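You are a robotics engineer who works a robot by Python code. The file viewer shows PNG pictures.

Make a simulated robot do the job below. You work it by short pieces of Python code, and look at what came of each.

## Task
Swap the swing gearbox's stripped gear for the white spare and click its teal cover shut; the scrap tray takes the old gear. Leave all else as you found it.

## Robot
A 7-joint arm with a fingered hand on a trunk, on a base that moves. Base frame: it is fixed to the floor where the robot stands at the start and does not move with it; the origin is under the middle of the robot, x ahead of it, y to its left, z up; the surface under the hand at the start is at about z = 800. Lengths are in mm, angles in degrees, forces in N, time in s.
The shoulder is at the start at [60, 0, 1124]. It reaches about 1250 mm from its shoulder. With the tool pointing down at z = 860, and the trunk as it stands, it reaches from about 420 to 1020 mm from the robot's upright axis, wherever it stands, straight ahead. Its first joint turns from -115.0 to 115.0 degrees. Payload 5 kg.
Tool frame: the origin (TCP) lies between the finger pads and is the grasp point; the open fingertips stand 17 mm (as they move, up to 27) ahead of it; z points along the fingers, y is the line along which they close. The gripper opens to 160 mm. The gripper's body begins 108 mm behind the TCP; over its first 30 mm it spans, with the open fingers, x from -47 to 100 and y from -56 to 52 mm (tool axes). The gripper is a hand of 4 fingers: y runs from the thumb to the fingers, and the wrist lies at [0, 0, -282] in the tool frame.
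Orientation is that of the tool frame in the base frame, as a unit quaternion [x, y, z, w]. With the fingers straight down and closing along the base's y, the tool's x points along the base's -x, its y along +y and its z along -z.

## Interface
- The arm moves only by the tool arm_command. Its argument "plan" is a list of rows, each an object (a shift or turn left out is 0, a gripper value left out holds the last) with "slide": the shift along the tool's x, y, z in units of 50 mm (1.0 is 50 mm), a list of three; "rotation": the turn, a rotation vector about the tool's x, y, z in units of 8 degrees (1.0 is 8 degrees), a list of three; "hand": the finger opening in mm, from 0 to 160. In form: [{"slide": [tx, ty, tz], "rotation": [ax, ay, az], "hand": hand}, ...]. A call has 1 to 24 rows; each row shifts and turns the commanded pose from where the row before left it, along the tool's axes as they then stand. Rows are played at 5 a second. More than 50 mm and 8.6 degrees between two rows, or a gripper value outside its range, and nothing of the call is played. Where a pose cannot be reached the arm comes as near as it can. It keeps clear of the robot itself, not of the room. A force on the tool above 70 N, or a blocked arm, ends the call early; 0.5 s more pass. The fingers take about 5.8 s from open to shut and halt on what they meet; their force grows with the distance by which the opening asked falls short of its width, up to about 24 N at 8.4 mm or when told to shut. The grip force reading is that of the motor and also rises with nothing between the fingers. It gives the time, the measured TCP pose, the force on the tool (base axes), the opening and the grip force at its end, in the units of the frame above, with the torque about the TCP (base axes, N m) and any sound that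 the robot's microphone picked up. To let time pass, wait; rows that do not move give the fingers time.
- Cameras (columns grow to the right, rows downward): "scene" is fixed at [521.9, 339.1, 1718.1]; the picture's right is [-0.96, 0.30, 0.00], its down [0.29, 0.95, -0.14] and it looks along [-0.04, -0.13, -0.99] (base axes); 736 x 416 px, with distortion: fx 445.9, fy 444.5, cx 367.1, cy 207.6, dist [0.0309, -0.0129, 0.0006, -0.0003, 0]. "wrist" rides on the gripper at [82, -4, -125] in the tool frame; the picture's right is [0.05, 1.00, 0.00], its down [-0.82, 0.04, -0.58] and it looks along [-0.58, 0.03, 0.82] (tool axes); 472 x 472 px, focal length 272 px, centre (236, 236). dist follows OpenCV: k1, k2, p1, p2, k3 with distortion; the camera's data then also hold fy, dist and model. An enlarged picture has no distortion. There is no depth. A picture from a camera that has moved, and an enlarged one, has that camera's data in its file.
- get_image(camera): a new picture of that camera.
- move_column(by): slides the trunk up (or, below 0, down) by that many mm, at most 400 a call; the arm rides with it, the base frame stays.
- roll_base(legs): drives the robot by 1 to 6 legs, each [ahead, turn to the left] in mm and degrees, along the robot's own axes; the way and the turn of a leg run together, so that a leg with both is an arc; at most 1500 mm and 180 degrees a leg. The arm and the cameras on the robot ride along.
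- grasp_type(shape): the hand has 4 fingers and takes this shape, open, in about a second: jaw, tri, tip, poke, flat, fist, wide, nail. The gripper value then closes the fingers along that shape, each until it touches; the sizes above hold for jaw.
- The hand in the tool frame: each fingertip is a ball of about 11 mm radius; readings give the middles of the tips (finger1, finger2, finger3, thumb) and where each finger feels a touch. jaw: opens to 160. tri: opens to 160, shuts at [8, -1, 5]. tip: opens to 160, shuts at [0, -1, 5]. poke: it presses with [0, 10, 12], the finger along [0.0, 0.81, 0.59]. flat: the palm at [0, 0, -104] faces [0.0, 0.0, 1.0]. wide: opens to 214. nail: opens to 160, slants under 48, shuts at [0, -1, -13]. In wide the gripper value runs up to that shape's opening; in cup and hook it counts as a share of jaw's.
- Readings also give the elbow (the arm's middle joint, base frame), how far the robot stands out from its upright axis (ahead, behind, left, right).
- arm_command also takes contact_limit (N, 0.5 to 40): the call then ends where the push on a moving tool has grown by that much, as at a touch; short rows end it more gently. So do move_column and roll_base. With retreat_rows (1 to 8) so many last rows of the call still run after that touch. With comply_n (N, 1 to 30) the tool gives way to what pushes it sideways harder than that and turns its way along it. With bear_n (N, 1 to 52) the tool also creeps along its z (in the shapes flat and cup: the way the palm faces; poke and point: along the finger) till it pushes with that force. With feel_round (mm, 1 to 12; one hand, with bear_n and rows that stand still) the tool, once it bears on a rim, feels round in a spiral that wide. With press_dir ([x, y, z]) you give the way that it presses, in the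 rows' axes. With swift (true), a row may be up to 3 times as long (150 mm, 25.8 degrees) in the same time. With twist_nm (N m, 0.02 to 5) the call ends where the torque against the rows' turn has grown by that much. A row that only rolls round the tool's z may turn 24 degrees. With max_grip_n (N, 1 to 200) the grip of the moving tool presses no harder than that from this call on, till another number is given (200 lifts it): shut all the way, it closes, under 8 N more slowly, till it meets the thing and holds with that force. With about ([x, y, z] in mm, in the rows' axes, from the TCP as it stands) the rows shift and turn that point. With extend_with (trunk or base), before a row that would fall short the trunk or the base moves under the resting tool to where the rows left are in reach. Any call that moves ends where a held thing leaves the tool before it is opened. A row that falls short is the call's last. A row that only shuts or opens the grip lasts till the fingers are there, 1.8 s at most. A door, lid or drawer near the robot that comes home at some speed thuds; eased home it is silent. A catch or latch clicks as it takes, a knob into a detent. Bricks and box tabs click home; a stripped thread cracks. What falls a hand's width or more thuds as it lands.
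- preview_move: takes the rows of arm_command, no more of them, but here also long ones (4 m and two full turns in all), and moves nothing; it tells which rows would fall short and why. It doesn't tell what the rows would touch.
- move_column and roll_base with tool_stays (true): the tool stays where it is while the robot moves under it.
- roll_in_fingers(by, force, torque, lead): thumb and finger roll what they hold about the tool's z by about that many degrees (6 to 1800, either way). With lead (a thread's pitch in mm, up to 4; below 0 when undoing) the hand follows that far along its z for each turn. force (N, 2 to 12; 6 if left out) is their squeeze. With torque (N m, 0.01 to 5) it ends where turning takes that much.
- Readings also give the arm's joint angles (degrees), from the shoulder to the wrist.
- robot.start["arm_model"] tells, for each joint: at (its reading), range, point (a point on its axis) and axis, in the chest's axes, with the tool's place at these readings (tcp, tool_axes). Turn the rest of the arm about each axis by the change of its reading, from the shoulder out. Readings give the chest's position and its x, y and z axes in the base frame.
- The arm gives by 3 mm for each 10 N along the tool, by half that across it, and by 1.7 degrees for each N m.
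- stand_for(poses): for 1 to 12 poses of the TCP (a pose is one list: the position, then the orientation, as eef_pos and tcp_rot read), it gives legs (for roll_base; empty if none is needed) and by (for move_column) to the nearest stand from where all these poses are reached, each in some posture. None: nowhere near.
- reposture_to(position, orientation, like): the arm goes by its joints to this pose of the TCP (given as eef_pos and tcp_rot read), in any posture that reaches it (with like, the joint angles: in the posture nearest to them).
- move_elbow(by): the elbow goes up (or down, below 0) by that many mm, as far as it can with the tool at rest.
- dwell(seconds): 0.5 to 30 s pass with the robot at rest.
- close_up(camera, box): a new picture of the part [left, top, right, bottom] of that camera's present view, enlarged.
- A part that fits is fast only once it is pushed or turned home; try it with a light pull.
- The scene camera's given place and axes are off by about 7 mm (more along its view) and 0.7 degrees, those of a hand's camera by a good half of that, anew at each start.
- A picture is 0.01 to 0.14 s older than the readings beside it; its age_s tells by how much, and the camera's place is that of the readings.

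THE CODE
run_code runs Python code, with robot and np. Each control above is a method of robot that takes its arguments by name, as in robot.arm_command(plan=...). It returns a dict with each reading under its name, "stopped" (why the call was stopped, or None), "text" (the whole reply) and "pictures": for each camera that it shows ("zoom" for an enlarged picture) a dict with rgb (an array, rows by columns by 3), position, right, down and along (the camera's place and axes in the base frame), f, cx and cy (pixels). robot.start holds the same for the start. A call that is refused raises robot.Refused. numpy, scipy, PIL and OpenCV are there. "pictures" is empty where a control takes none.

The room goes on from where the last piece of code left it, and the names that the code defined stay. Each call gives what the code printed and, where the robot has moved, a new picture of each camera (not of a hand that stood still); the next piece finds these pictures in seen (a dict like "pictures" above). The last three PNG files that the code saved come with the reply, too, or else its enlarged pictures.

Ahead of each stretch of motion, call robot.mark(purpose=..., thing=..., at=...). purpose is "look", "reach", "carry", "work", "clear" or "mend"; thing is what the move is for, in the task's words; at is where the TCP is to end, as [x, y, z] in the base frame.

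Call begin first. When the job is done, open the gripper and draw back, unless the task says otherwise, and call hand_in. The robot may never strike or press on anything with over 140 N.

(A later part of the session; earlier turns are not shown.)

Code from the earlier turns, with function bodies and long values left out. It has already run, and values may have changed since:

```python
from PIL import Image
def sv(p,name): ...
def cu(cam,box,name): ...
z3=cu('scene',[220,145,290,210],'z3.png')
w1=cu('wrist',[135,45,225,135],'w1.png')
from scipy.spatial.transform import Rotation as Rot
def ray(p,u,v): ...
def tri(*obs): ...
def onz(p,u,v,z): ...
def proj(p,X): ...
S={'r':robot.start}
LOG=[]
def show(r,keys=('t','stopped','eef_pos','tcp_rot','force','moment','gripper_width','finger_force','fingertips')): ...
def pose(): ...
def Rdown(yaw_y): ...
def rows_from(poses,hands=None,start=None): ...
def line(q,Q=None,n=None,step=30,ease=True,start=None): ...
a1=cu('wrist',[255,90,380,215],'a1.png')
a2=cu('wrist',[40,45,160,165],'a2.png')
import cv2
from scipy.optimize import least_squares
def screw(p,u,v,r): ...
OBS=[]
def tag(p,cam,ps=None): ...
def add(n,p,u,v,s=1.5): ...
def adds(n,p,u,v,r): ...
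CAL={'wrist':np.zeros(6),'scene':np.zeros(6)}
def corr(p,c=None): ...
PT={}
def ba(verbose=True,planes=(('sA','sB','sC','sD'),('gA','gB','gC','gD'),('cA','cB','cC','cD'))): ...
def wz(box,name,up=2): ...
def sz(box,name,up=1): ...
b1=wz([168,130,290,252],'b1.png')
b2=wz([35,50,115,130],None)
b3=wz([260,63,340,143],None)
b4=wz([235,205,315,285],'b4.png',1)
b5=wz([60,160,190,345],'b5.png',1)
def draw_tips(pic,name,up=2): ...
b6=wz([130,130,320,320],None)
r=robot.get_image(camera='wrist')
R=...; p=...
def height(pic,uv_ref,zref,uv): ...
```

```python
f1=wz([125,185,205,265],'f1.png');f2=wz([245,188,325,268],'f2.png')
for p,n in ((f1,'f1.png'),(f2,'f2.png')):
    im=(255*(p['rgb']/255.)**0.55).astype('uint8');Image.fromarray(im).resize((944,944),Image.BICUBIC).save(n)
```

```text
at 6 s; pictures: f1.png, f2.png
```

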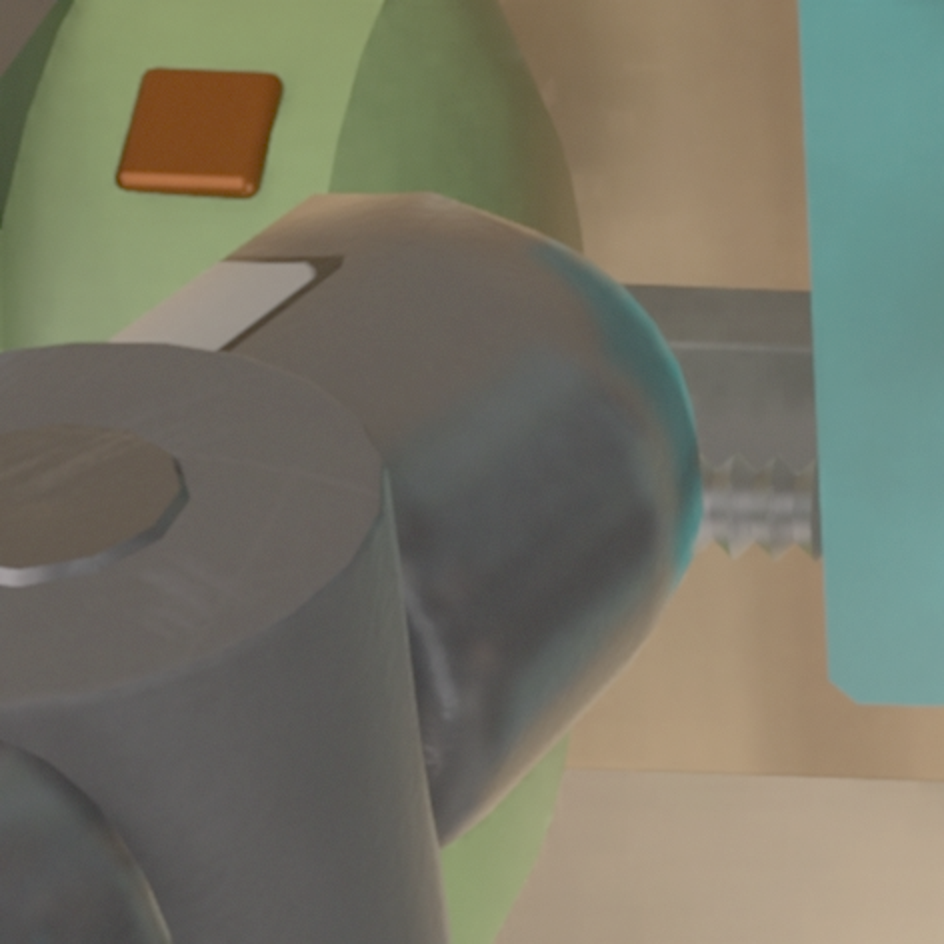

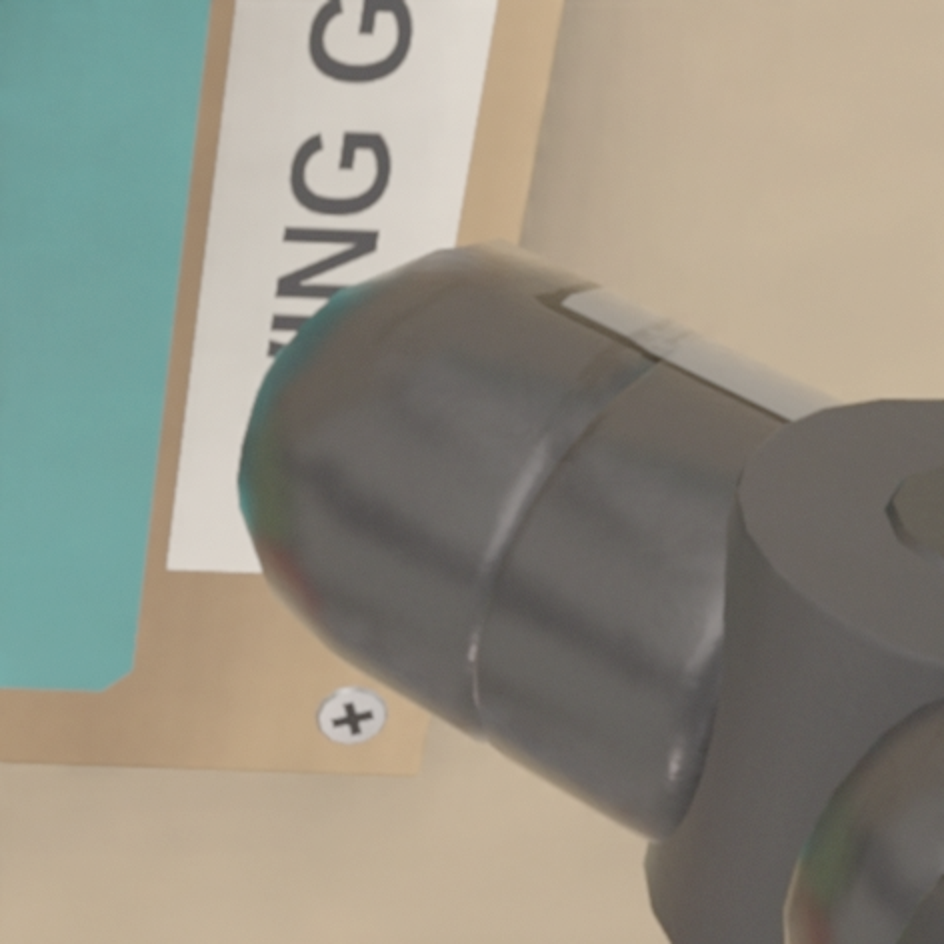

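```python
np.set_printoptions(precision=2,suppress=True)
TIPS=[(f1,435/2,465/2,[0,-35.7,4.1]),(f2,463/2,465/2,[0,32.2,5.9])]
PERR={}
def pkey(p):return tuple(np.round(p['position'],1))
CAM0=np.array([81.4,-3.9,-125.0])
def corr(p,c=None,e=None):
    c=CAL[p['cam']] if c is None else c
    if e is None:e=PERR.get(pkey(p),np.zeros(6))
    M=np.c_[p['right'],p['down'],p['along']];M2=M@Rot.from_rotvec(np.radians(c[3:]+e[3:])).as_matrix()
    q=dict(p);q['position']=np.array(p['position'])+M@c[:3]+e[:3];q['right'],q['down'],q['along']=M2.T;return q
ZFIX={}
def ba(verbose=True,planes=(('sA','sB','sC','sD'),('gA','gB','gC','gD'),('cA','cB','cC','cD'),('hA','hB','hC','hD')),only=None):
    names=sorted({o[0] for o in OBS});x0=[CAL['wrist'],CAL['scene']]
    for n in names:
        o=[o for o in OBS if o[0]==n][-1];x0.append(PT.get(n,onz(o[1],o[2],o[3],850)))
    keys=sorted({pkey(o[1]) for o in OBS if o[1]['cam']=='wrist'});n0=12+3*len(names)
    x0=np.concatenate(x0+[np.zeros(6*len(keys))]);ix={n:12+3*i for i,n in enumerate(names)};ik={k:n0+6*i for i,k in enumerate(keys)}
    def res(x):
        c={'wrist':x[:6],'scene':x[6:12]};r=[];cache={}
        for n,p,u,v,s in OBS:
            if id(p) not in cache:
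                k=pkey(p);cache[id(p)]=corr(p,c[p['cam']],x[ik[k]:ik[k]+6] if k in ik else np.zeros(6))
            r+=list((proj(cache[id(p)],x[ix[n]:ix[n]+3])-(u,v))/s)
        for p,u,v,t in TIPS:
            R=p['pose'][1];X=p['position']+R.apply(np.array(t)-CAM0)
            r+=list((proj(corr(p,c['wrist'],np.zeros(6)),X)-(u,v))/7)
        r+=list(x[:3]/2.5)+list(x[3:6]/0.3)+list(x[6:9]/[5,5,10])+list(x[9:12]/0.5)
        for k in keys:r+=list(x[ik[k]:ik[k]+3]/0.5)+list(x[ik[k]+3:ik[k]+6]/0.07)
        for pl in planes:
            zs=np.array([x[ix[n]+2] for n in pl if n in ix])
            if len(zs):r+=list((zs-zs.mean())/0.15)
        r+=[(x[ix[n]+2]-830)/300 for n in names]
        r+=[(x[ix[n]+2]-z)/s for n,(z,s) in ZFIX.items()]
        return np.array(r)
    s=least_squares(res,x0,loss='soft_l1',f_scale=2);x=s.x
    C=np.sqrt(np.diag(np.linalg.pinv(s.jac.T@s.jac)))
    CAL['wrist']=x[:6];CAL['scene']=x[6:12]
    for n in names:PT[n]=x[ix[n]:ix[n]+3]
    for k in keys:PERR[k]=x[ik[k]:ik[k]+6]
    if verbose:
        print('cost',s.cost,len(OBS));print(CAL,C[:12]);print('tips',s.fun[2*len(OBS):2*len(OBS)+2*len(TIPS)]*7);print([PERR[k] for k in keys])
        for n in names:
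            if only is None or n in only:print(n,PT[n],C[ix[n]:ix[n]+3],[np.round(s.fun[2*i:2*i+2]*o[4],1).tolist() for i,o in enumerate(OBS) if o[0]==n])
ba()
zc=PT['cA'][2];zb=PT['blk'][2];c=corr(b1)
print('block top',[onz(c,u/2,v/2,zb-1) for u,v in [(377,340),(558,345),(546,560),(378,555)]])
print('block base',[onz(c,u/2,v/2,zc) for u,v in [(470,290)]])
print('box bottom',height(b1,(186/2,160/2),zc-3,(218/2,71/2)))
print('hole',[onz(c,u/2,v/2,zc) for u,v in [(392,668),(519,672)]],'knob',[onz(c,u/2,v/2,PT['knob'][2]-2) for u,v in [(392,755),(513,760)]])
```

```text
cost 10.236055576471871 51
{'wrist': array([ 3.82, -3.27, -0.39, -0.15,  0.34,  0.18]), 'scene': array([-5.01,  0.74, 10.54,  0.24, -0.16, -0.05])} [0.7  0.62 1.16 0.14 0.21 0.18 3.01 3.51 5.34 0.23 0.21 0.23]
tips [ 5.93  0.06 -6.35  1.09]
[array([-0.61, -0.03, -0.1 ,  0.02,  0.04, -0.02]), array([ 0.28, -0.  ,  0.12, -0.  , -0.03,  0.02]), array([ 0.2 ,  0.04,  0.01, -0.03,  0.01,  0.  ])]
blk [554.14 223.91 888.22] [0.66 1.18 2.48] [[-0.6, 0.3], [0.1, 0.6], [0.7, -0.4]]
cA [531.9  200.25 876.65] [0.71 0.98 2.31] [[-1.2, 0.7], [0.5, -1.1], [-0.4, 0.3]]
cB [583.21 208.11 876.65] [0.62 0.99 2.31] [[-0.0, 0.3], [-1.0, -0.5], [0.3, 0.6]]
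cC [571.39 286.87 876.65] [0.78 1.6  2.31] [[-2.3, 0.7], [0.9, -0.2], [0.5, -0.2]]
cD [520.01 279.19 876.64] [0.91 1.59 2.31] [[0.4, -1.2], [1.4, -1.9], [-2.0, 0.4]]
gA [504.56 171.32 812.73] [0.89 0.84 2.79] [[0.1, -0.0], [-0.0, 0.2], [0.0, -0.0]]
gB [687.61 198.87 812.73] [1.05 0.95 2.79] [[0.2, 0.1], [0.2, 0.1], [0.1, 0.0], [0.0, -0.1]]
gC [664.71 352.03 812.73] [1.32 2.16 2.8 ] [[0.0, -0.0]]
gD [481.52 324.46 812.72] [1.27 2.01 2.79] [[0.0, -0.1], [-0.3, -0.1], [0.0, 0.1]]
hub [693.11  79.71 834.2 ] [1.11 0.77 3.1 ] [[-0.1, 0.2], [0.0, -0.1], [-0.1, -0.0]]
knob [550.03 253.92 895.8 ] [0.69 1.34 2.19] [[0.3, -0.1], [0.1, 0.3], [-0.0, -0.1]]
m1 [612.12 267.91 902.26] [1.02 1.68 2.76] [[0.5, -0.0], [-0.2, 0.1]]
m2 [654.96 274.7  902.16] [1.22 1.7  2.5 ] [[0.6, 0.2], [-0.3, -0.4], [-0.3, 0.3]]
m3 [607.85 299.06 902.05] [1.04 1.91 2.65] [[0.3, -0.0], [-0.1, 0.1]]
sA [669.58  47.57 810.73] [0.96 0.81 3.1 ] [[-0.1, -0.2], [0.0, 0.0], [0.1, -0.0]]
sB [725.3   55.95 810.72] [1.31 0.89 3.1 ] [[0.0, -0.1], [0.1, -0.0], [-0.1, 0.0]]
sC [716.94 111.67 810.72] [1.23 0.74 3.1 ] [[0.1, 0.1], [-0.1, -0.0], [-0.0, 0.1]]
sD [661.2  103.3  810.73] [0.87 0.62 3.1 ] [[0.1, 0.0], [-0.1, 0.1], [0.0, 0.0]]
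block top [array([563.71, 215.93, 887.22]), array([547.98, 213.26, 887.22]), array([544.66, 234.38, 887.22]), array([560.24, 236.94, 887.22])]
block base [array([555.93, 213.87, 876.65])]
box bottom (array([583.09, 208.06, 873.65]), array([845.91]), array([1.3 , 0.51]))
hole [array([556.37, 255.28, 876.65]), array([543.43, 253.2 , 876.65])] knob [array([555.71, 254.55, 893.8 ]), array([544.16, 252.86, 893.8 ])]
at 6 s; pictures: none, as the robot has not moved
```

```python
YAW=188.55
ps=line([553.3,227.8,900],Rdown(YAW),n=6)
show(robot.arm_command(plan=rows_from(ps,np.linspace(38,27,6))))
d1=wz([150,140,310,300],'d1.png')
for n in ('cA','cB','cC','cD','blk','knob'):print(n,2*proj(corr(d1),PT[n]))
p,R=pose();print('tcp by cam',d1['position']-R.apply(CAM0))
```

```text
t: 7.8
eef_pos: [554.3, 225.6, 897.8]
tcp_rot: [0.757, -0.654, 0.001, 0.001]
force: [0.0, 0.4, -0.4]
moment: [0.0, 0.01, -0.03]
gripper_width: 28.7
finger_force: 0.1
shape: tip
fingertips: [[30.3, 119.2, -10.5], [-0.4, 22.4, 5.3], [-29.7, 119.4, -10.2], [-0.3, -27.4, 4.2]]
joint angles: [3.8, 31.1, 34.3, 121.4, -29.9, 35.9, -136.9]
elbow: [350.4, 5.2, 1532.6]
joints allow a turn about the tool's z of: [360.0, -70.0]
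trunk travel left (down, up): [-479.0, 511.0]
robot x, y, heading: [-0.7, -2.5, -0.0]
stands out: [636.0, 310.0, 350.0, 350.0]
chest position: [0.7, 1.1, 1123.7]
chest axes: [[1.0, 0.0, -0.0001], [0.0, 1.0, -0.0002], [0.0001, 0.0002, 1.0]]
cA [725.66 216.98]
cB [191.32 195.44]
cC [232.73 798.1 ]
cD [645.5  810.79]
blk [456.09 444.95]
knob [442.34 728.27]
tcp by cam [553.75 226.32 900.17]
at 8 s; pictures: scene, wrist, d1.png
```

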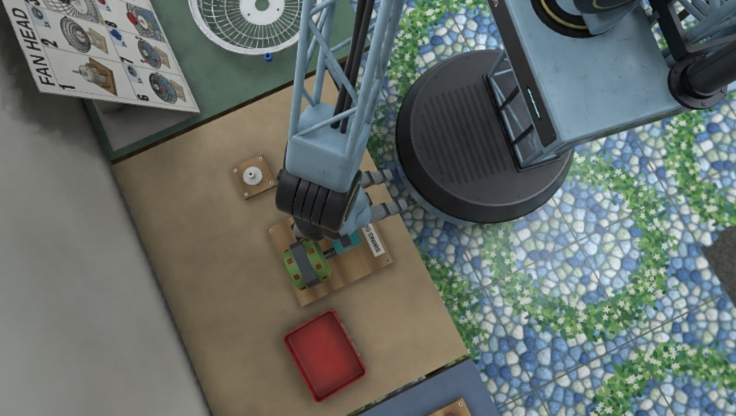

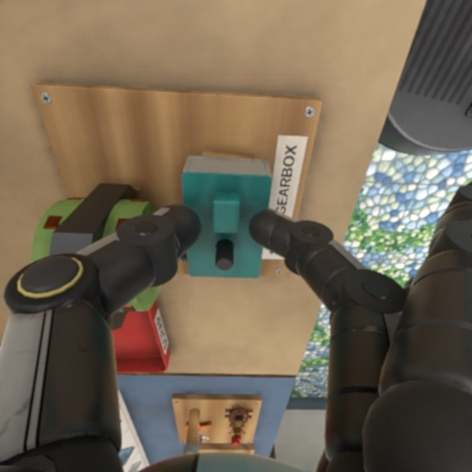

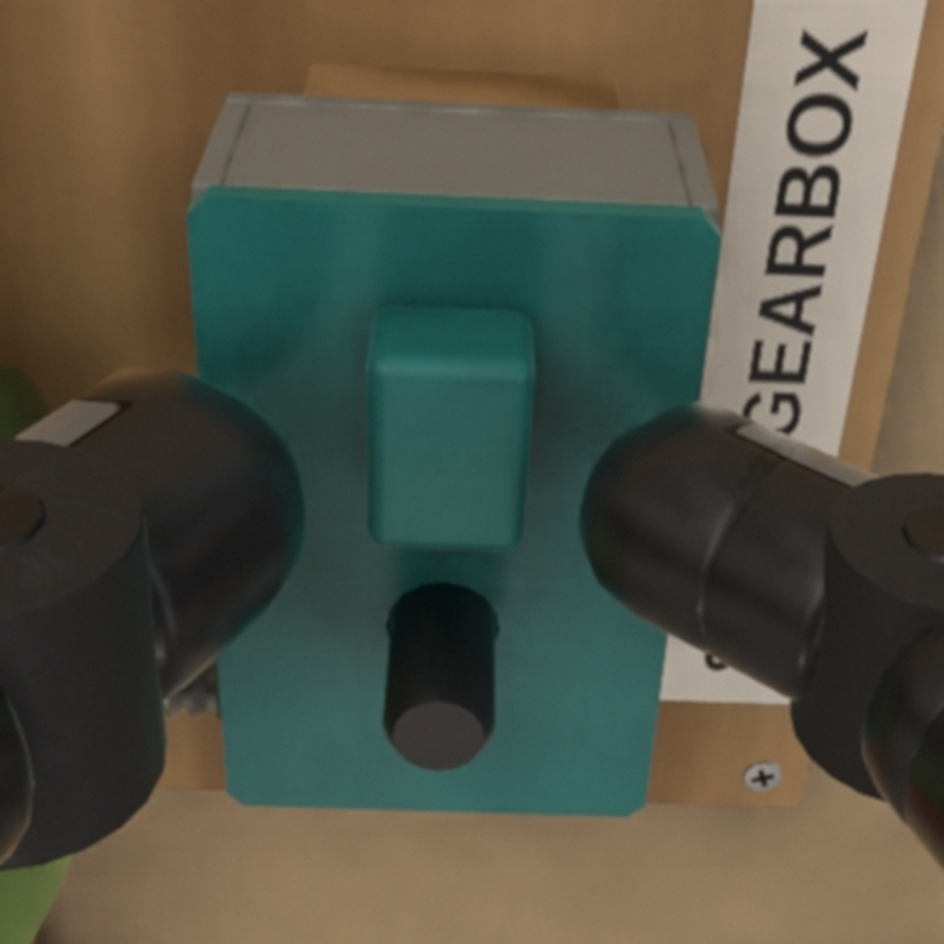

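```python
def autoscrews(names=('gA','gB','gC','gD','sA','sB','sC','sD'),quiet=False):
    full=tag(robot.get_image(camera='wrist')['pictures']['wrist'],'wrist',pose());got=[]
    for n in names:
        c=corr(full)
        if (PT[n]-c['position'])@c['along']<50: continue
        u,v=proj(c,PT[n])
        if not(9<u<463 and 9<v<463):continue
        l=np.clip(u-40,0,392);t=np.clip(v-40,0,392)
        p=wz([l,t,l+80,t+80],None);cc=corr(p);uv=proj(cc,PT[n])
        rr=max(np.linalg.norm(proj(cc,PT[n]+3.3*np.array([np.cos(a),np.sin(a),0]))-uv) for a in np.arange(0,6.28,.5))
        try:
            q=screw(p,*uv,rr*1.9);q=screw(p,*q,rr*1.35)
        except Exception as e: continue
        ring=np.array([p['rgb'][int(np.clip(q[1]+1.25*rr*np.sin(a),0,471)),int(np.clip(q[0]+1.25*rr*np.cos(a),0,471))] for a in np.arange(0,6.28,.3)]).astype(float)
        ok=(ring[:,0]-ring[:,2]).min()>18 and np.linalg.norm(q-uv)<rr*0.9
        if not quiet:print(n,np.round(q-uv,1),round(rr,1),ok)
        if ok:OBS.append((n,p,q[0],q[1],1.0));got.append(n)
    return full,got
def tcp_est(pic):
    e=PERR.get(pkey(pic),np.zeros(6));return pic['position']+e[:3]-pic['pose'][1].apply(CAM0)
autoscrews()
add('cA',d1,722/2,221/2,2);add('cB',d1,187/2,200/2,2);add('cC',d1,229/2,804/2,1.5);add('cD',d1,644/2,816/2,1.5)
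add('knob',d1,439/2,735/2,1)
ba(only=('blk','knob','cA','cB','cC','cD','hub','gA'))
print(tcp_est(d1))
def rel(d,n=1,hand=None,ease=False,Q=None):
    p,R=pose();return rows_from(line(p+np.array(d,float),Q,n=n,ease=ease),None if hand is None else (list(hand) if np.ndim(hand) else [hand]*n))
show(robot.arm_command(plan=rel([-0.4,0.3,-7.5],n=8,hand=24),contact_limit=2))
d2=wz([150,140,310,300],'d2.png');print(tcp_est(d2))
```

```text
gA [-2.7  6.3] 30.9 True
gB [-5.6  5.2] 36.2 True
gC [-13.2  27.2] 20.5 False
gD [-2.6  6.4] 18.7 True
cost 11.998921093821934 59
{'wrist': array([ 3.86, -3.23, -0.49, -0.14,  0.35,  0.2 ]), 'scene': array([-5.14,  1.06, 12.58,  0.27, -0.17, -0.02])} [0.67 0.6  1.09 0.13 0.2  0.17 2.99 3.4  4.44 0.22 0.21 0.23]
tips [ 5.63  0.18 -7.07  1.01]
[array([-0.46,  0.06, -0.04,  0.  ,  0.03, -0.01]), array([ 0.37,  0.07,  0.33, -0.04, -0.05,  0.03]), array([-0.12, -0.16, -0.24,  0.05,  0.03, -0.01]), array([ 0.14,  0.04, -0.02, -0.02,  0.01,  0.  ])]
blk [554.25 223.8  889.04] [0.58 1.01 2.11] [[-0.6, 0.3], [0.2, 0.6], [0.7, -0.5]]
cA [532.08 200.17 877.38] [0.6  0.82 1.84] [[-1.2, 0.6], [0.3, -1.3], [-0.5, -0.3], [0.1, 0.9]]
cB [583.25 208.01 877.38] [0.54 0.83 1.84] [[-0.1, 0.3], [-1.1, -0.6], [0.3, 0.2], [-0.0, 0.7]]
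cC [571.48 286.63 877.39] [0.7  1.3  1.84] [[-2.3, 1.0], [0.8, -0.2], [0.5, -0.4], [-0.0, 0.2]]
cD [520.16 278.94 877.38] [0.78 1.3  1.83] [[0.7, -1.2], [1.5, -2.2], [-1.6, 0.0], [-0.5, 0.4]]
gA [504.87 171.38 814.1 ] [0.73 0.71 2.22] [[0.1, -0.1], [0.0, 0.3], [0.1, 0.1], [0.0, -0.2]]
hub [692.71  79.99 835.25] [0.97 0.73 2.7 ] [[-0.1, 0.2], [0.0, -0.1], [-0.1, -0.1]]
knob [550.15 253.74 896.54] [0.6  1.1  1.74] [[0.3, -0.1], [0.1, 0.3], [0.1, -0.3], [-0.1, 0.2]]
[553.63 226.15 899.93]
t: 9.9
eef_pos: [553.0, 225.4, 893.4]
tcp_rot: [0.757, -0.654, 0.001, 0.001]
force: [0.0, 0.3, -0.5]
moment: [0.01, 0.02, 0.05]
gripper_width: 23.0
finger_force: 0.2
shape: tip
fingertips: [[30.3, 124.5, -15.2], [-0.8, 22.2, 6.1], [-29.8, 124.6, -15.1], [0.7, -25.3, 3.4]]
touch: [-, [-3.5, 21.1, 19.0], -, -]
joint angles: [3.3, 31.6, 33.8, 121.5, -30.4, 35.4, -136.4]
elbow: [353.2, 7.7, 1528.4]
joints allow a turn about the tool's z of: [360.0, -70.0]
trunk travel left (down, up): [-479.0, 511.0]
robot x, y, heading: [-0.7, -2.5, -0.0]
stands out: [633.0, 310.0, 350.0, 350.0]
chest position: [0.7, 1.0, 1123.7]
chest axes: [[1.0, 0.0, -0.0001], [0.0, 1.0, -0.0001], [0.0001, 0.0001, 1.0]]
stopped in row 8: the force on the tool changed by as much as was asked; the commanded pose now lies on the row's line, as far along as the tool got
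[553.15 226.42 894.57]
at 10 s; pictures: scene, wrist, d2.png
```

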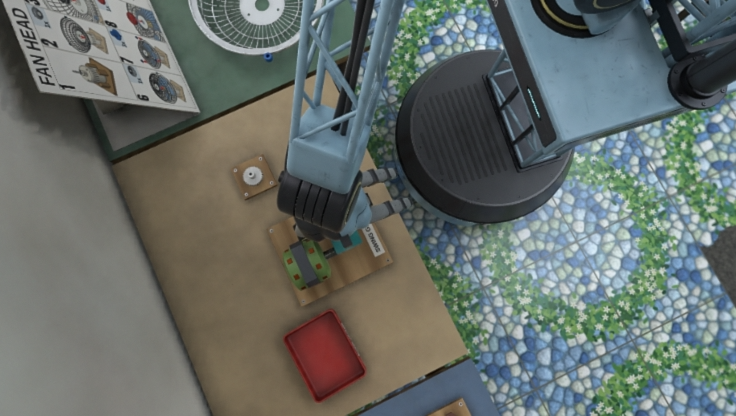

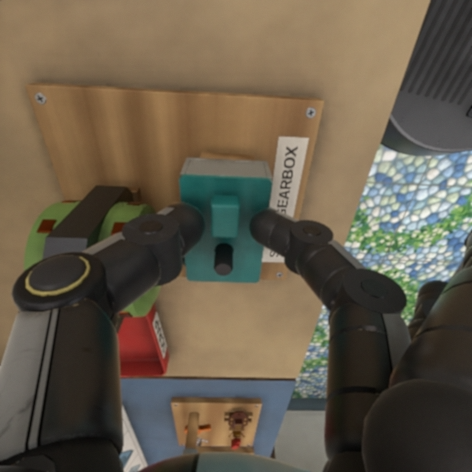

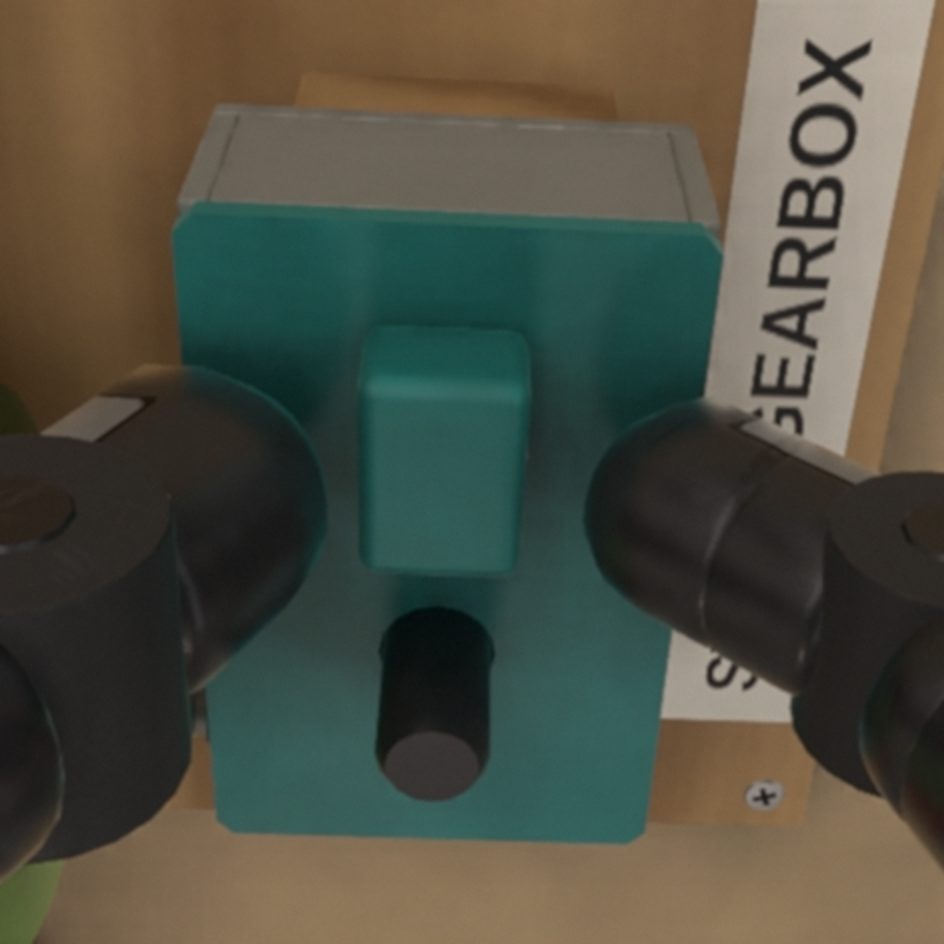

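```python
ZFIX['cA']=(877.0,0.7)
show(robot.arm_command(plan=rel([0.6,0.1,0.5],n=1,hand=19)+[{'hand':0}]))
d3=wz([150,140,310,300],'d3.png');print(tcp_est(d3))
```

```text
t: 11.0
eef_pos: [553.4, 225.5, 893.7]
tcp_rot: [0.757, -0.654, 0.001, 0.001]
force: [-0.6, -0.4, -0.4]
moment: [0.0, -0.03, 0.01]
gripper_width: 17.3
finger_force: 16.0
shape: tip
fingertips: [[30.6, 110.5, -2.8], [0.6, 13.7, 3.8], [-29.7, 111.3, -4.7], [0.6, -18.3, 2.3]]
touch: [-, [0.1, 7.2, 6.4], -, [0.4, -9.2, 5.9]]
joint angles: [3.4, 31.6, 33.9, 121.4, -30.4, 35.5, -136.5]
elbow: [353.2, 7.7, 1528.4]
joints allow a turn about the tool's z of: [360.0, -70.0]
trunk travel left (down, up): [-479.0, 511.0]
robot x, y, heading: [-0.7, -2.5, -0.0]
stands out: [631.0, 310.0, 350.0, 350.0]
chest position: [0.8, 1.1, 1123.7]
chest axes: [[1.0, 0.0, -0.0001], [0.0, 1.0, -0.0001], [0.0001, 0.0001, 1.0]]
[553.55 226.52 894.87]
at 11 s; pictures: scene, wrist, d3.png
```

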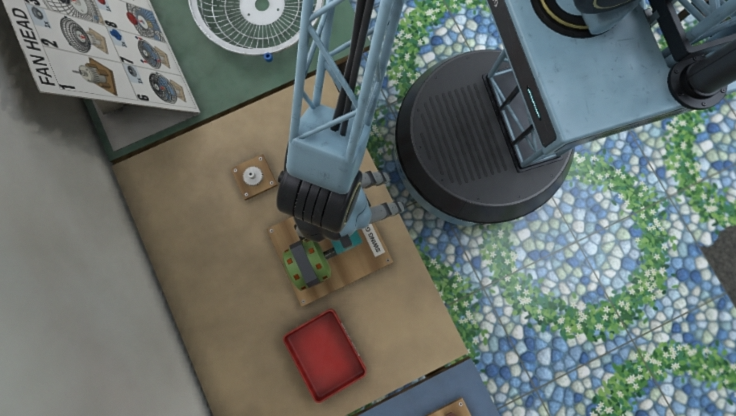

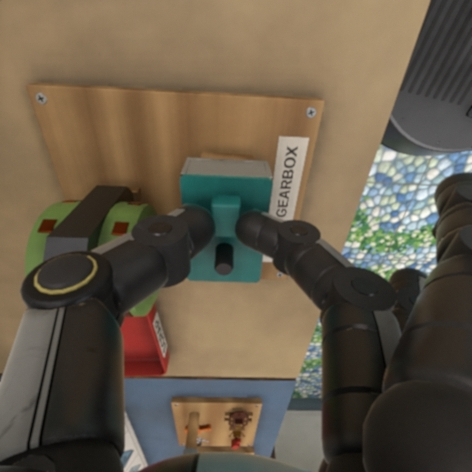

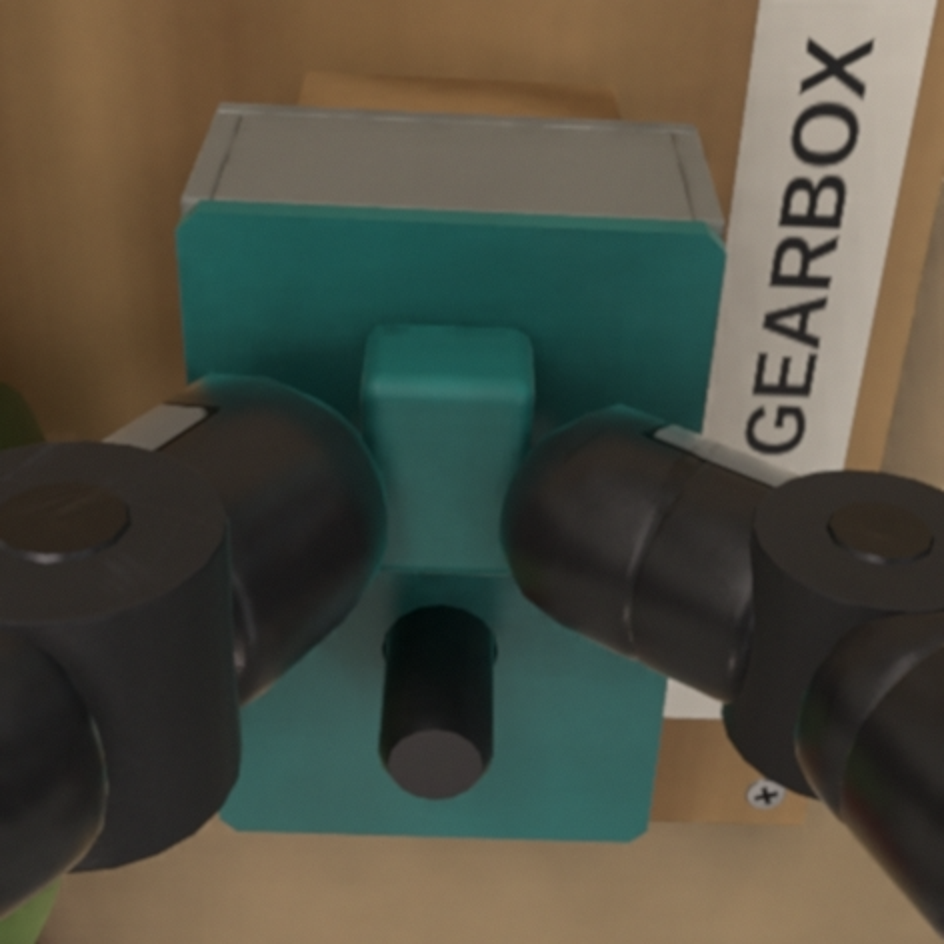

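```python
COVER_HOME=tcp_est(d3).copy();COVER_R=pose()[1]
robot.mark(purpose='work',thing='teal cover',at=[553.5,226.5,903])
show(robot.arm_command(plan=rel([0,0,8],n=6),contact_limit=20))
d4=wz([150,140,310,300],'d4.png');print(tcp_est(d4))
```

```text
t: 12.7
eef_pos: [552.5, 227.2, 902.0]
tcp_rot: [0.757, -0.653, -0.002, -0.001]
force: [-4.8, 1.3, 0.3]
moment: [-0.03, 0.1, 0.02]
gripper_width: 8.5
finger_force: 15.5
shape: tip
fingertips: [[30.2, 114.5, -7.1], [0.0, 9.3, 4.4], [-30.0, 115.7, -7.1], [0.1, -9.9, 1.3]]
joint angles: [4.3, 30.9, 34.8, 121.5, -29.4, 36.1, -137.4]
elbow: [349.5, 4.9, 1533.4]
joints allow a turn about the tool's z of: [360.0, -70.0]
trunk travel left (down, up): [-479.0, 511.0]
robot x, y, heading: [-0.7, -2.5, -0.0]
stands out: [626.0, 310.0, 350.0, 350.0]
chest position: [0.5, 1.2, 1123.7]
chest axes: [[1.0, 0.0, 0.0002], [0.0, 1.0, -0.0003], [-0.0002, 0.0003, 1.0]]
[552.68 226.56 902.06]
at 13 s; pictures: scene, wrist, d4.png
```

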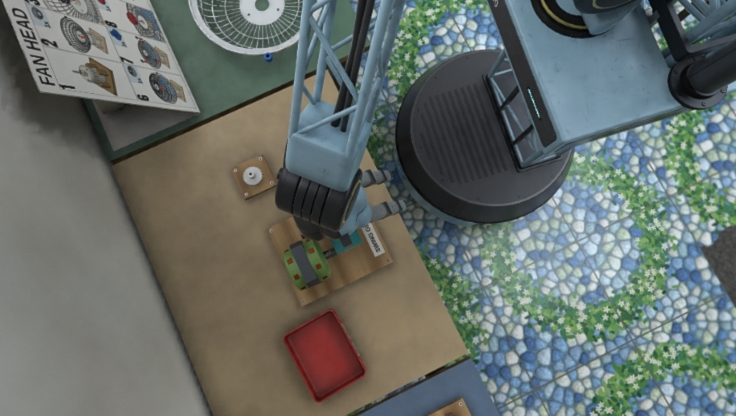

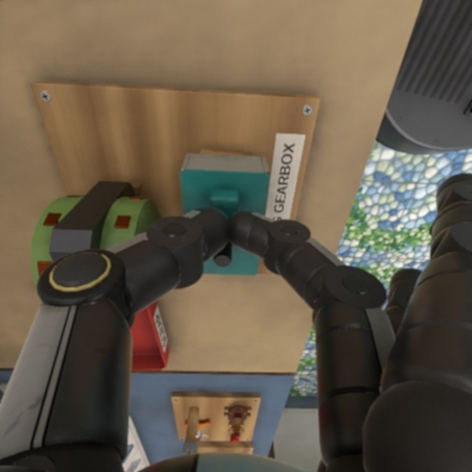

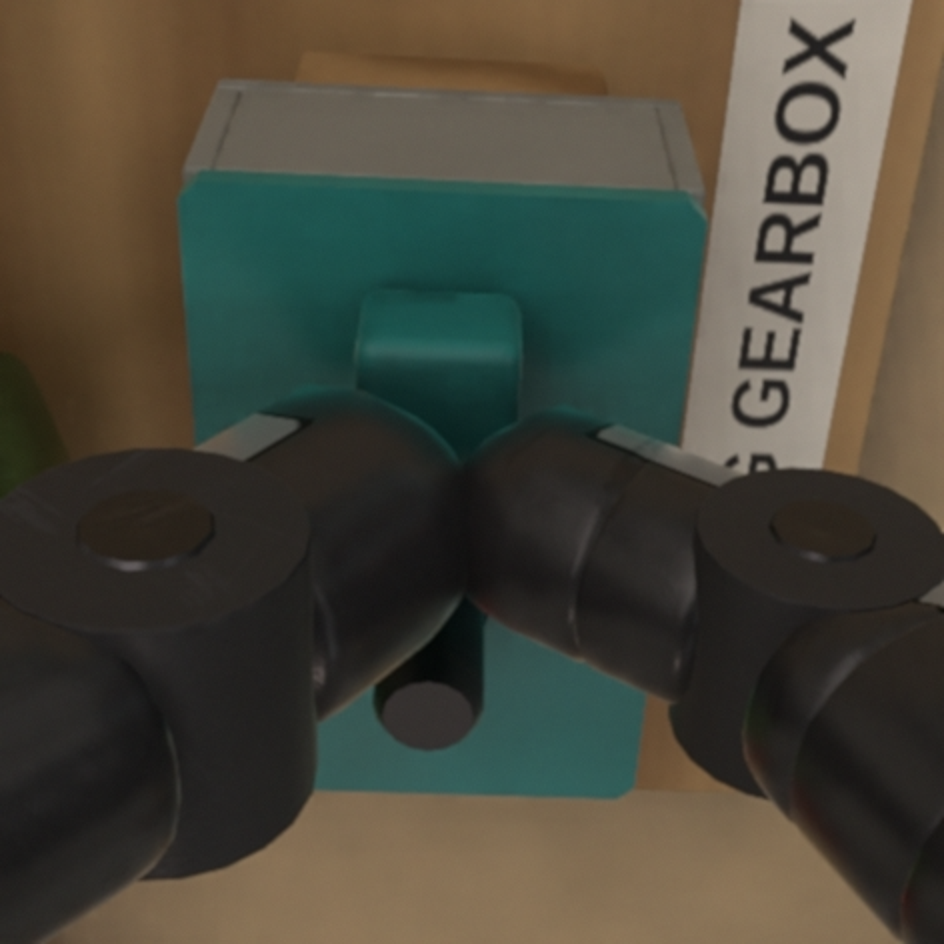

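```python
robot.mark(purpose='mend',thing='teal cover',at=[553.6,225.5,891])
show(robot.arm_command(plan=[{'hand':23}]))
show(robot.arm_command(plan=rel([0.1,-1.0,-12],n=8),contact_limit=12))
d5=wz([150,140,310,300],'d5.png');print(tcp_est(d5))
```

```text
t: 14.8
eef_pos: [552.3, 227.3, 902.1]
tcp_rot: [0.757, -0.653, -0.002, -0.001]
force: [0.6, 0.0, -0.5]
mean force: [-0.39, 0.28, -0.16]
moment: [-0.01, 0.02, 0.02]
gripper_width: 25.1
finger_force: 0.1
shape: tip
fingertips: [[30.8, 124.2, -14.6], [0.1, 23.4, 5.7], [-29.7, 125.0, -14.8], [0.0, -24.8, 4.1]]
joint angles: [4.3, 30.9, 34.8, 121.5, -29.5, 36.1, -137.4]
elbow: [349.5, 4.9, 1533.4]
joints allow a turn about the tool's z of: [360.0, -70.0]
trunk travel left (down, up): [-479.0, 511.0]
robot x, y, heading: [-0.7, -2.5, -0.0]
stands out: [634.0, 310.0, 350.0, 350.0]
chest position: [0.7, 1.1, 1123.7]
chest axes: [[1.0, 0.0, -0.0001], [0.0, 1.0, -0.0001], [0.0001, 0.0001, 1.0]]
t: 16.6
eef_pos: [553.8, 225.5, 892.3]
tcp_rot: [0.758, -0.653, -0.003, 0.002]
force: [-1.3, -0.4, 8.6]
moment: [-0.05, 0.15, 0.01]
gripper_width: 24.5
finger_force: 0.0
shape: tip
fingertips: [[30.0, 124.8, -15.7], [-0.7, 22.0, 5.4], [-29.7, 125.0, -14.8], [0.0, -24.8, 4.1]]
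touch: [-, [0.5, 21.1, 18.2], -, [-0.4, -27.4, 19.3]]
joint angles: [3.8, 31.9, 34.1, 121.4, -30.3, 35.4, -136.8]
elbow: [355.2, 7.6, 1528.0]
joints allow a turn about the tool's z of: [360.0, -60.0]
trunk travel left (down, up): [-479.0, 511.0]
robot x, y, heading: [-0.7, -2.5, -0.0]
stands out: [634.0, 310.0, 350.0, 350.0]
chest position: [0.3, 0.8, 1123.9]
chest axes: [[1.0, 0.0, 0.0003], [0.0, 1.0, 0.0001], [-0.0003, -0.0001, 1.0]]
[552.5  225.44 894.09]
at 17 s; pictures: scene, wrist, d5.png
```

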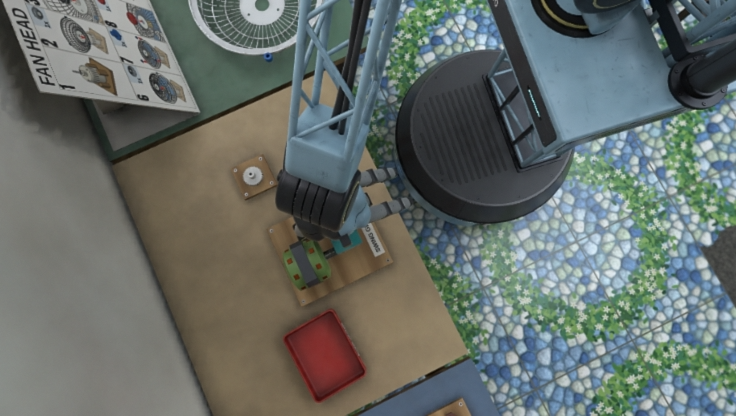

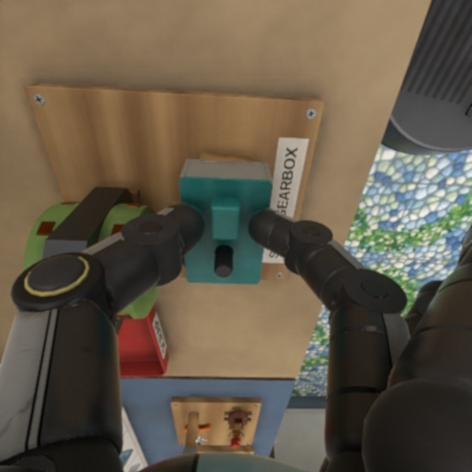

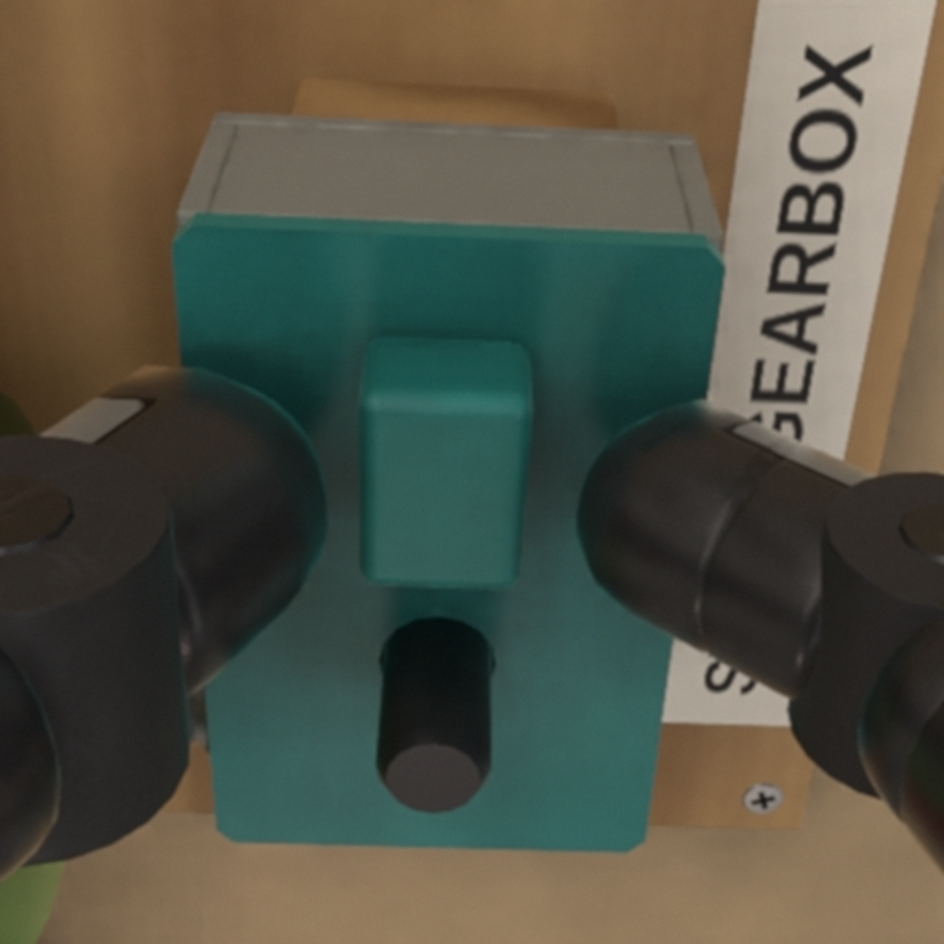

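```python
show(robot.arm_command(plan=rel([0.7,0.1,-1.0],n=3,hand=[19,15,12])+[{'hand':0}]))
d6=wz([150,140,310,300],'d6.png');print(tcp_est(d6))
```

```text
t: 18.4
eef_pos: [555.5, 225.9, 890.5]
tcp_rot: [0.757, -0.653, 0.003, -0.005]
force: [-0.3, -1.1, 4.4]
moment: [0.02, -0.33, 0.0]
gripper_width: 21.3
finger_force: 23.7
shape: tip
fingertips: [[29.6, 96.7, 3.6], [0.0, 15.4, 3.9], [-30.8, 96.0, 4.0], [-0.5, -22.7, 3.8]]
touch: [-, [-0.4, 8.5, 5.8], -, [0.3, -25.3, 17.6]]
joint angles: [3.3, 31.8, 33.6, 121.7, -31.0, 34.5, -136.1]
elbow: [353.4, 5.3, 1527.4]
joints allow a turn about the tool's z of: [360.0, -60.0]
trunk travel left (down, up): [-479.0, 511.0]
robot x, y, heading: [-0.7, -2.5, -0.0]
stands out: [634.0, 310.0, 350.0, 350.0]
chest position: [0.4, 0.9, 1123.8]
chest axes: [[1.0, 0.0, 0.0001], [0.0, 1.0, 0.0], [-0.0001, 0.0, 1.0]]
[556.18 227.5  892.43]
at 18 s; pictures: scene, wrist, d6.png
```

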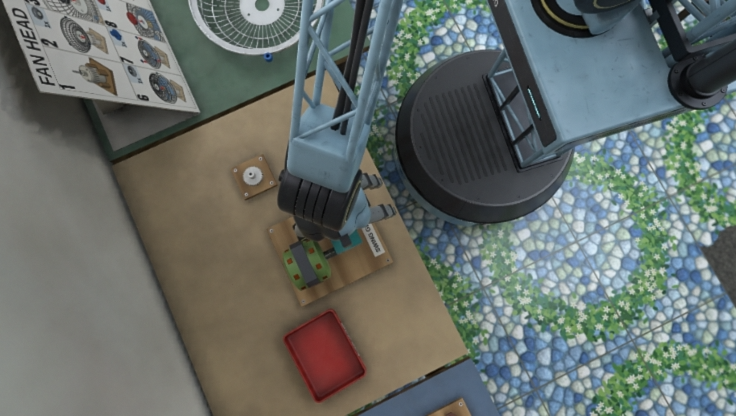

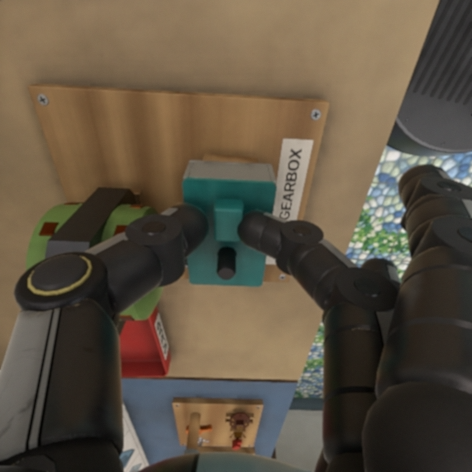

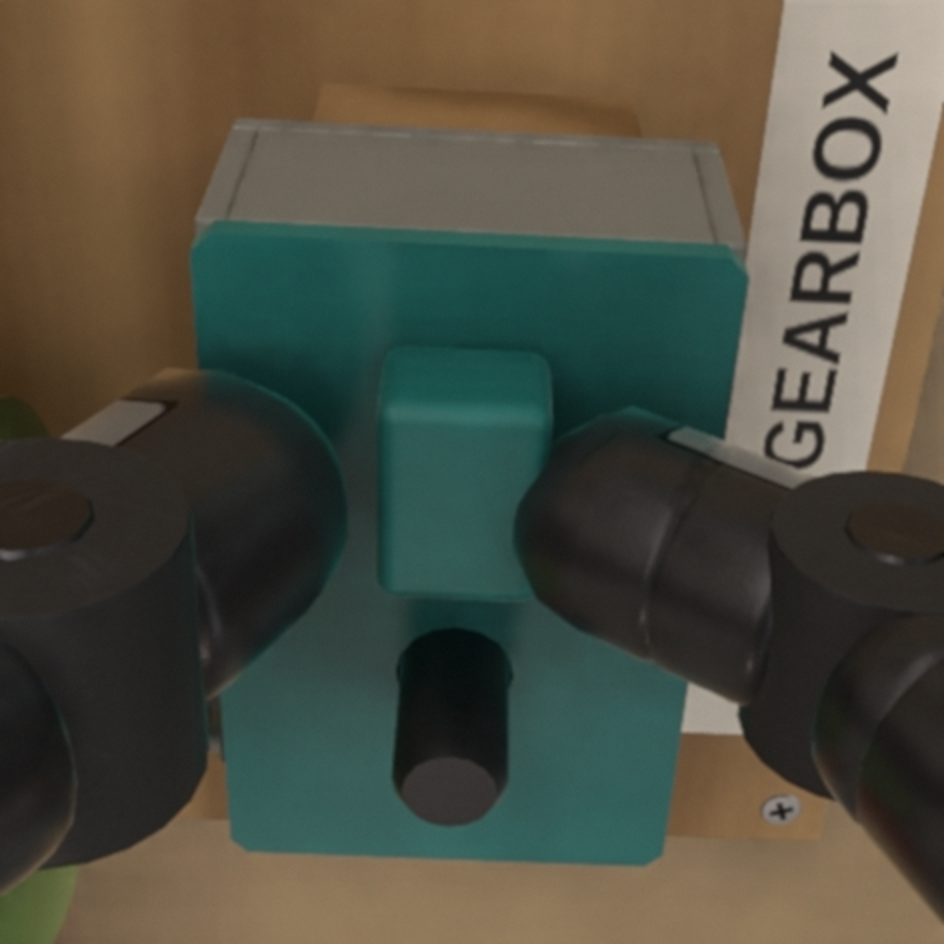

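```python
robot.mark(purpose='work',thing='teal cover',at=[553.5,226,903])
show(robot.arm_command(plan=rel([0,0,2.0],n=2)))
d7=wz([150,140,310,300],'d7.png');print(tcp_est(d7))
```

```text
t: 19.1
eef_pos: [554.0, 226.5, 890.8]
tcp_rot: [0.757, -0.653, 0.001, -0.002]
force: [1.4, -0.4, 2.9]
moment: [0.02, -0.08, -0.01]
gripper_width: 20.8
finger_force: 23.8
shape: tip
fingertips: [[29.6, 96.7, 3.6], [-0.2, 14.0, 2.8], [-30.5, 95.5, 4.2], [-0.5, -22.7, 3.8]]
touch: [-, [0.7, 8.3, 7.1], -, [-0.4, -25.9, 19.3]]
joint angles: [3.4, 31.8, 33.8, 121.7, -30.8, 34.8, -136.3]
elbow: [354.7, 7.6, 1529.9]
joints allow a turn about the tool's z of: [360.0, -60.0]
trunk travel left (down, up): [-479.0, 511.0]
robot x, y, heading: [-0.7, -2.5, -0.0]
stands out: [633.0, 310.0, 350.0, 350.0]
chest position: [0.5, 1.0, 1123.6]
chest axes: [[1.0, 0.0, 0.0001], [0.0, 1.0, -0.0001], [-0.0001, 0.0001, 1.0]]
heard: pop
[553.22 226.96 892.77]
at 19 s; pictures: scene, wrist, d7.png
```

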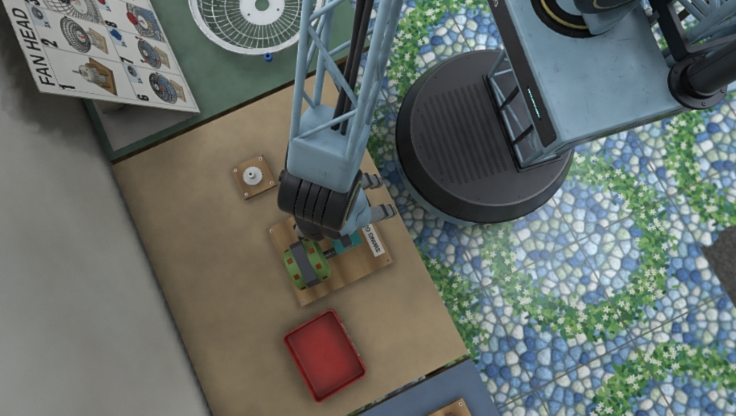

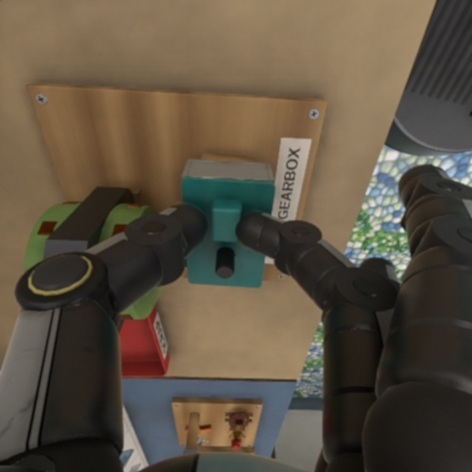

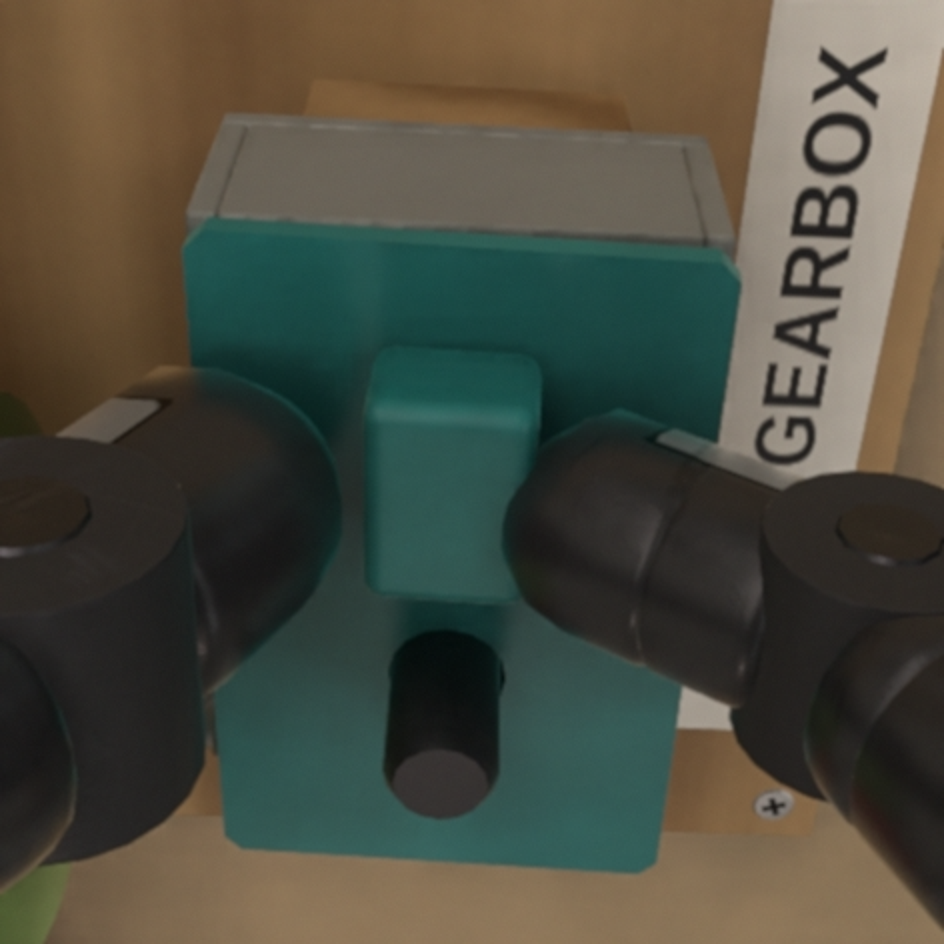

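```python
robot.mark(purpose='mend',thing='teal cover',at=[553.5,226,894])
show(robot.arm_command(plan=[{'hand':21}]+rel([0,0,2.4],n=2)))
d8=wz([150,140,310,300],'d8.png');print(tcp_est(d8))
```

```text
t: 20.2
eef_pos: [554.6, 227.4, 893.0]
tcp_rot: [0.756, -0.654, -0.002, 0.0]
force: [0.7, 1.1, 1.9]
moment: [-0.01, 0.04, 0.01]
gripper_width: 20.5
finger_force: 0.0
shape: tip
fingertips: [[29.7, 121.4, -11.4], [0.1, 21.4, 6.0], [-30.2, 124.7, -16.2], [-0.5, -22.7, 3.8]]
touch: [-, [1.5, 19.0, 19.3], -, [0.4, -25.5, 19.4]]
joint angles: [3.8, 31.8, 34.2, 121.3, -30.3, 35.4, -136.8]
elbow: [353.5, 3.7, 1529.4]
joints allow a turn about the tool's z of: [360.0, -60.0]
trunk travel left (down, up): [-479.0, 511.0]
robot x, y, heading: [-0.7, -2.5, -0.0]
stands out: [634.0, 310.0, 350.0, 350.0]
chest position: [0.7, 1.0, 1123.7]
chest axes: [[1.0, 0.0, -0.0001], [0.0, 1.0, -0.0001], [0.0001, 0.0001, 1.0]]
heard: snap
[553.75 226.92 893.36]
at 20 s; pictures: scene, wrist, d8.png
```

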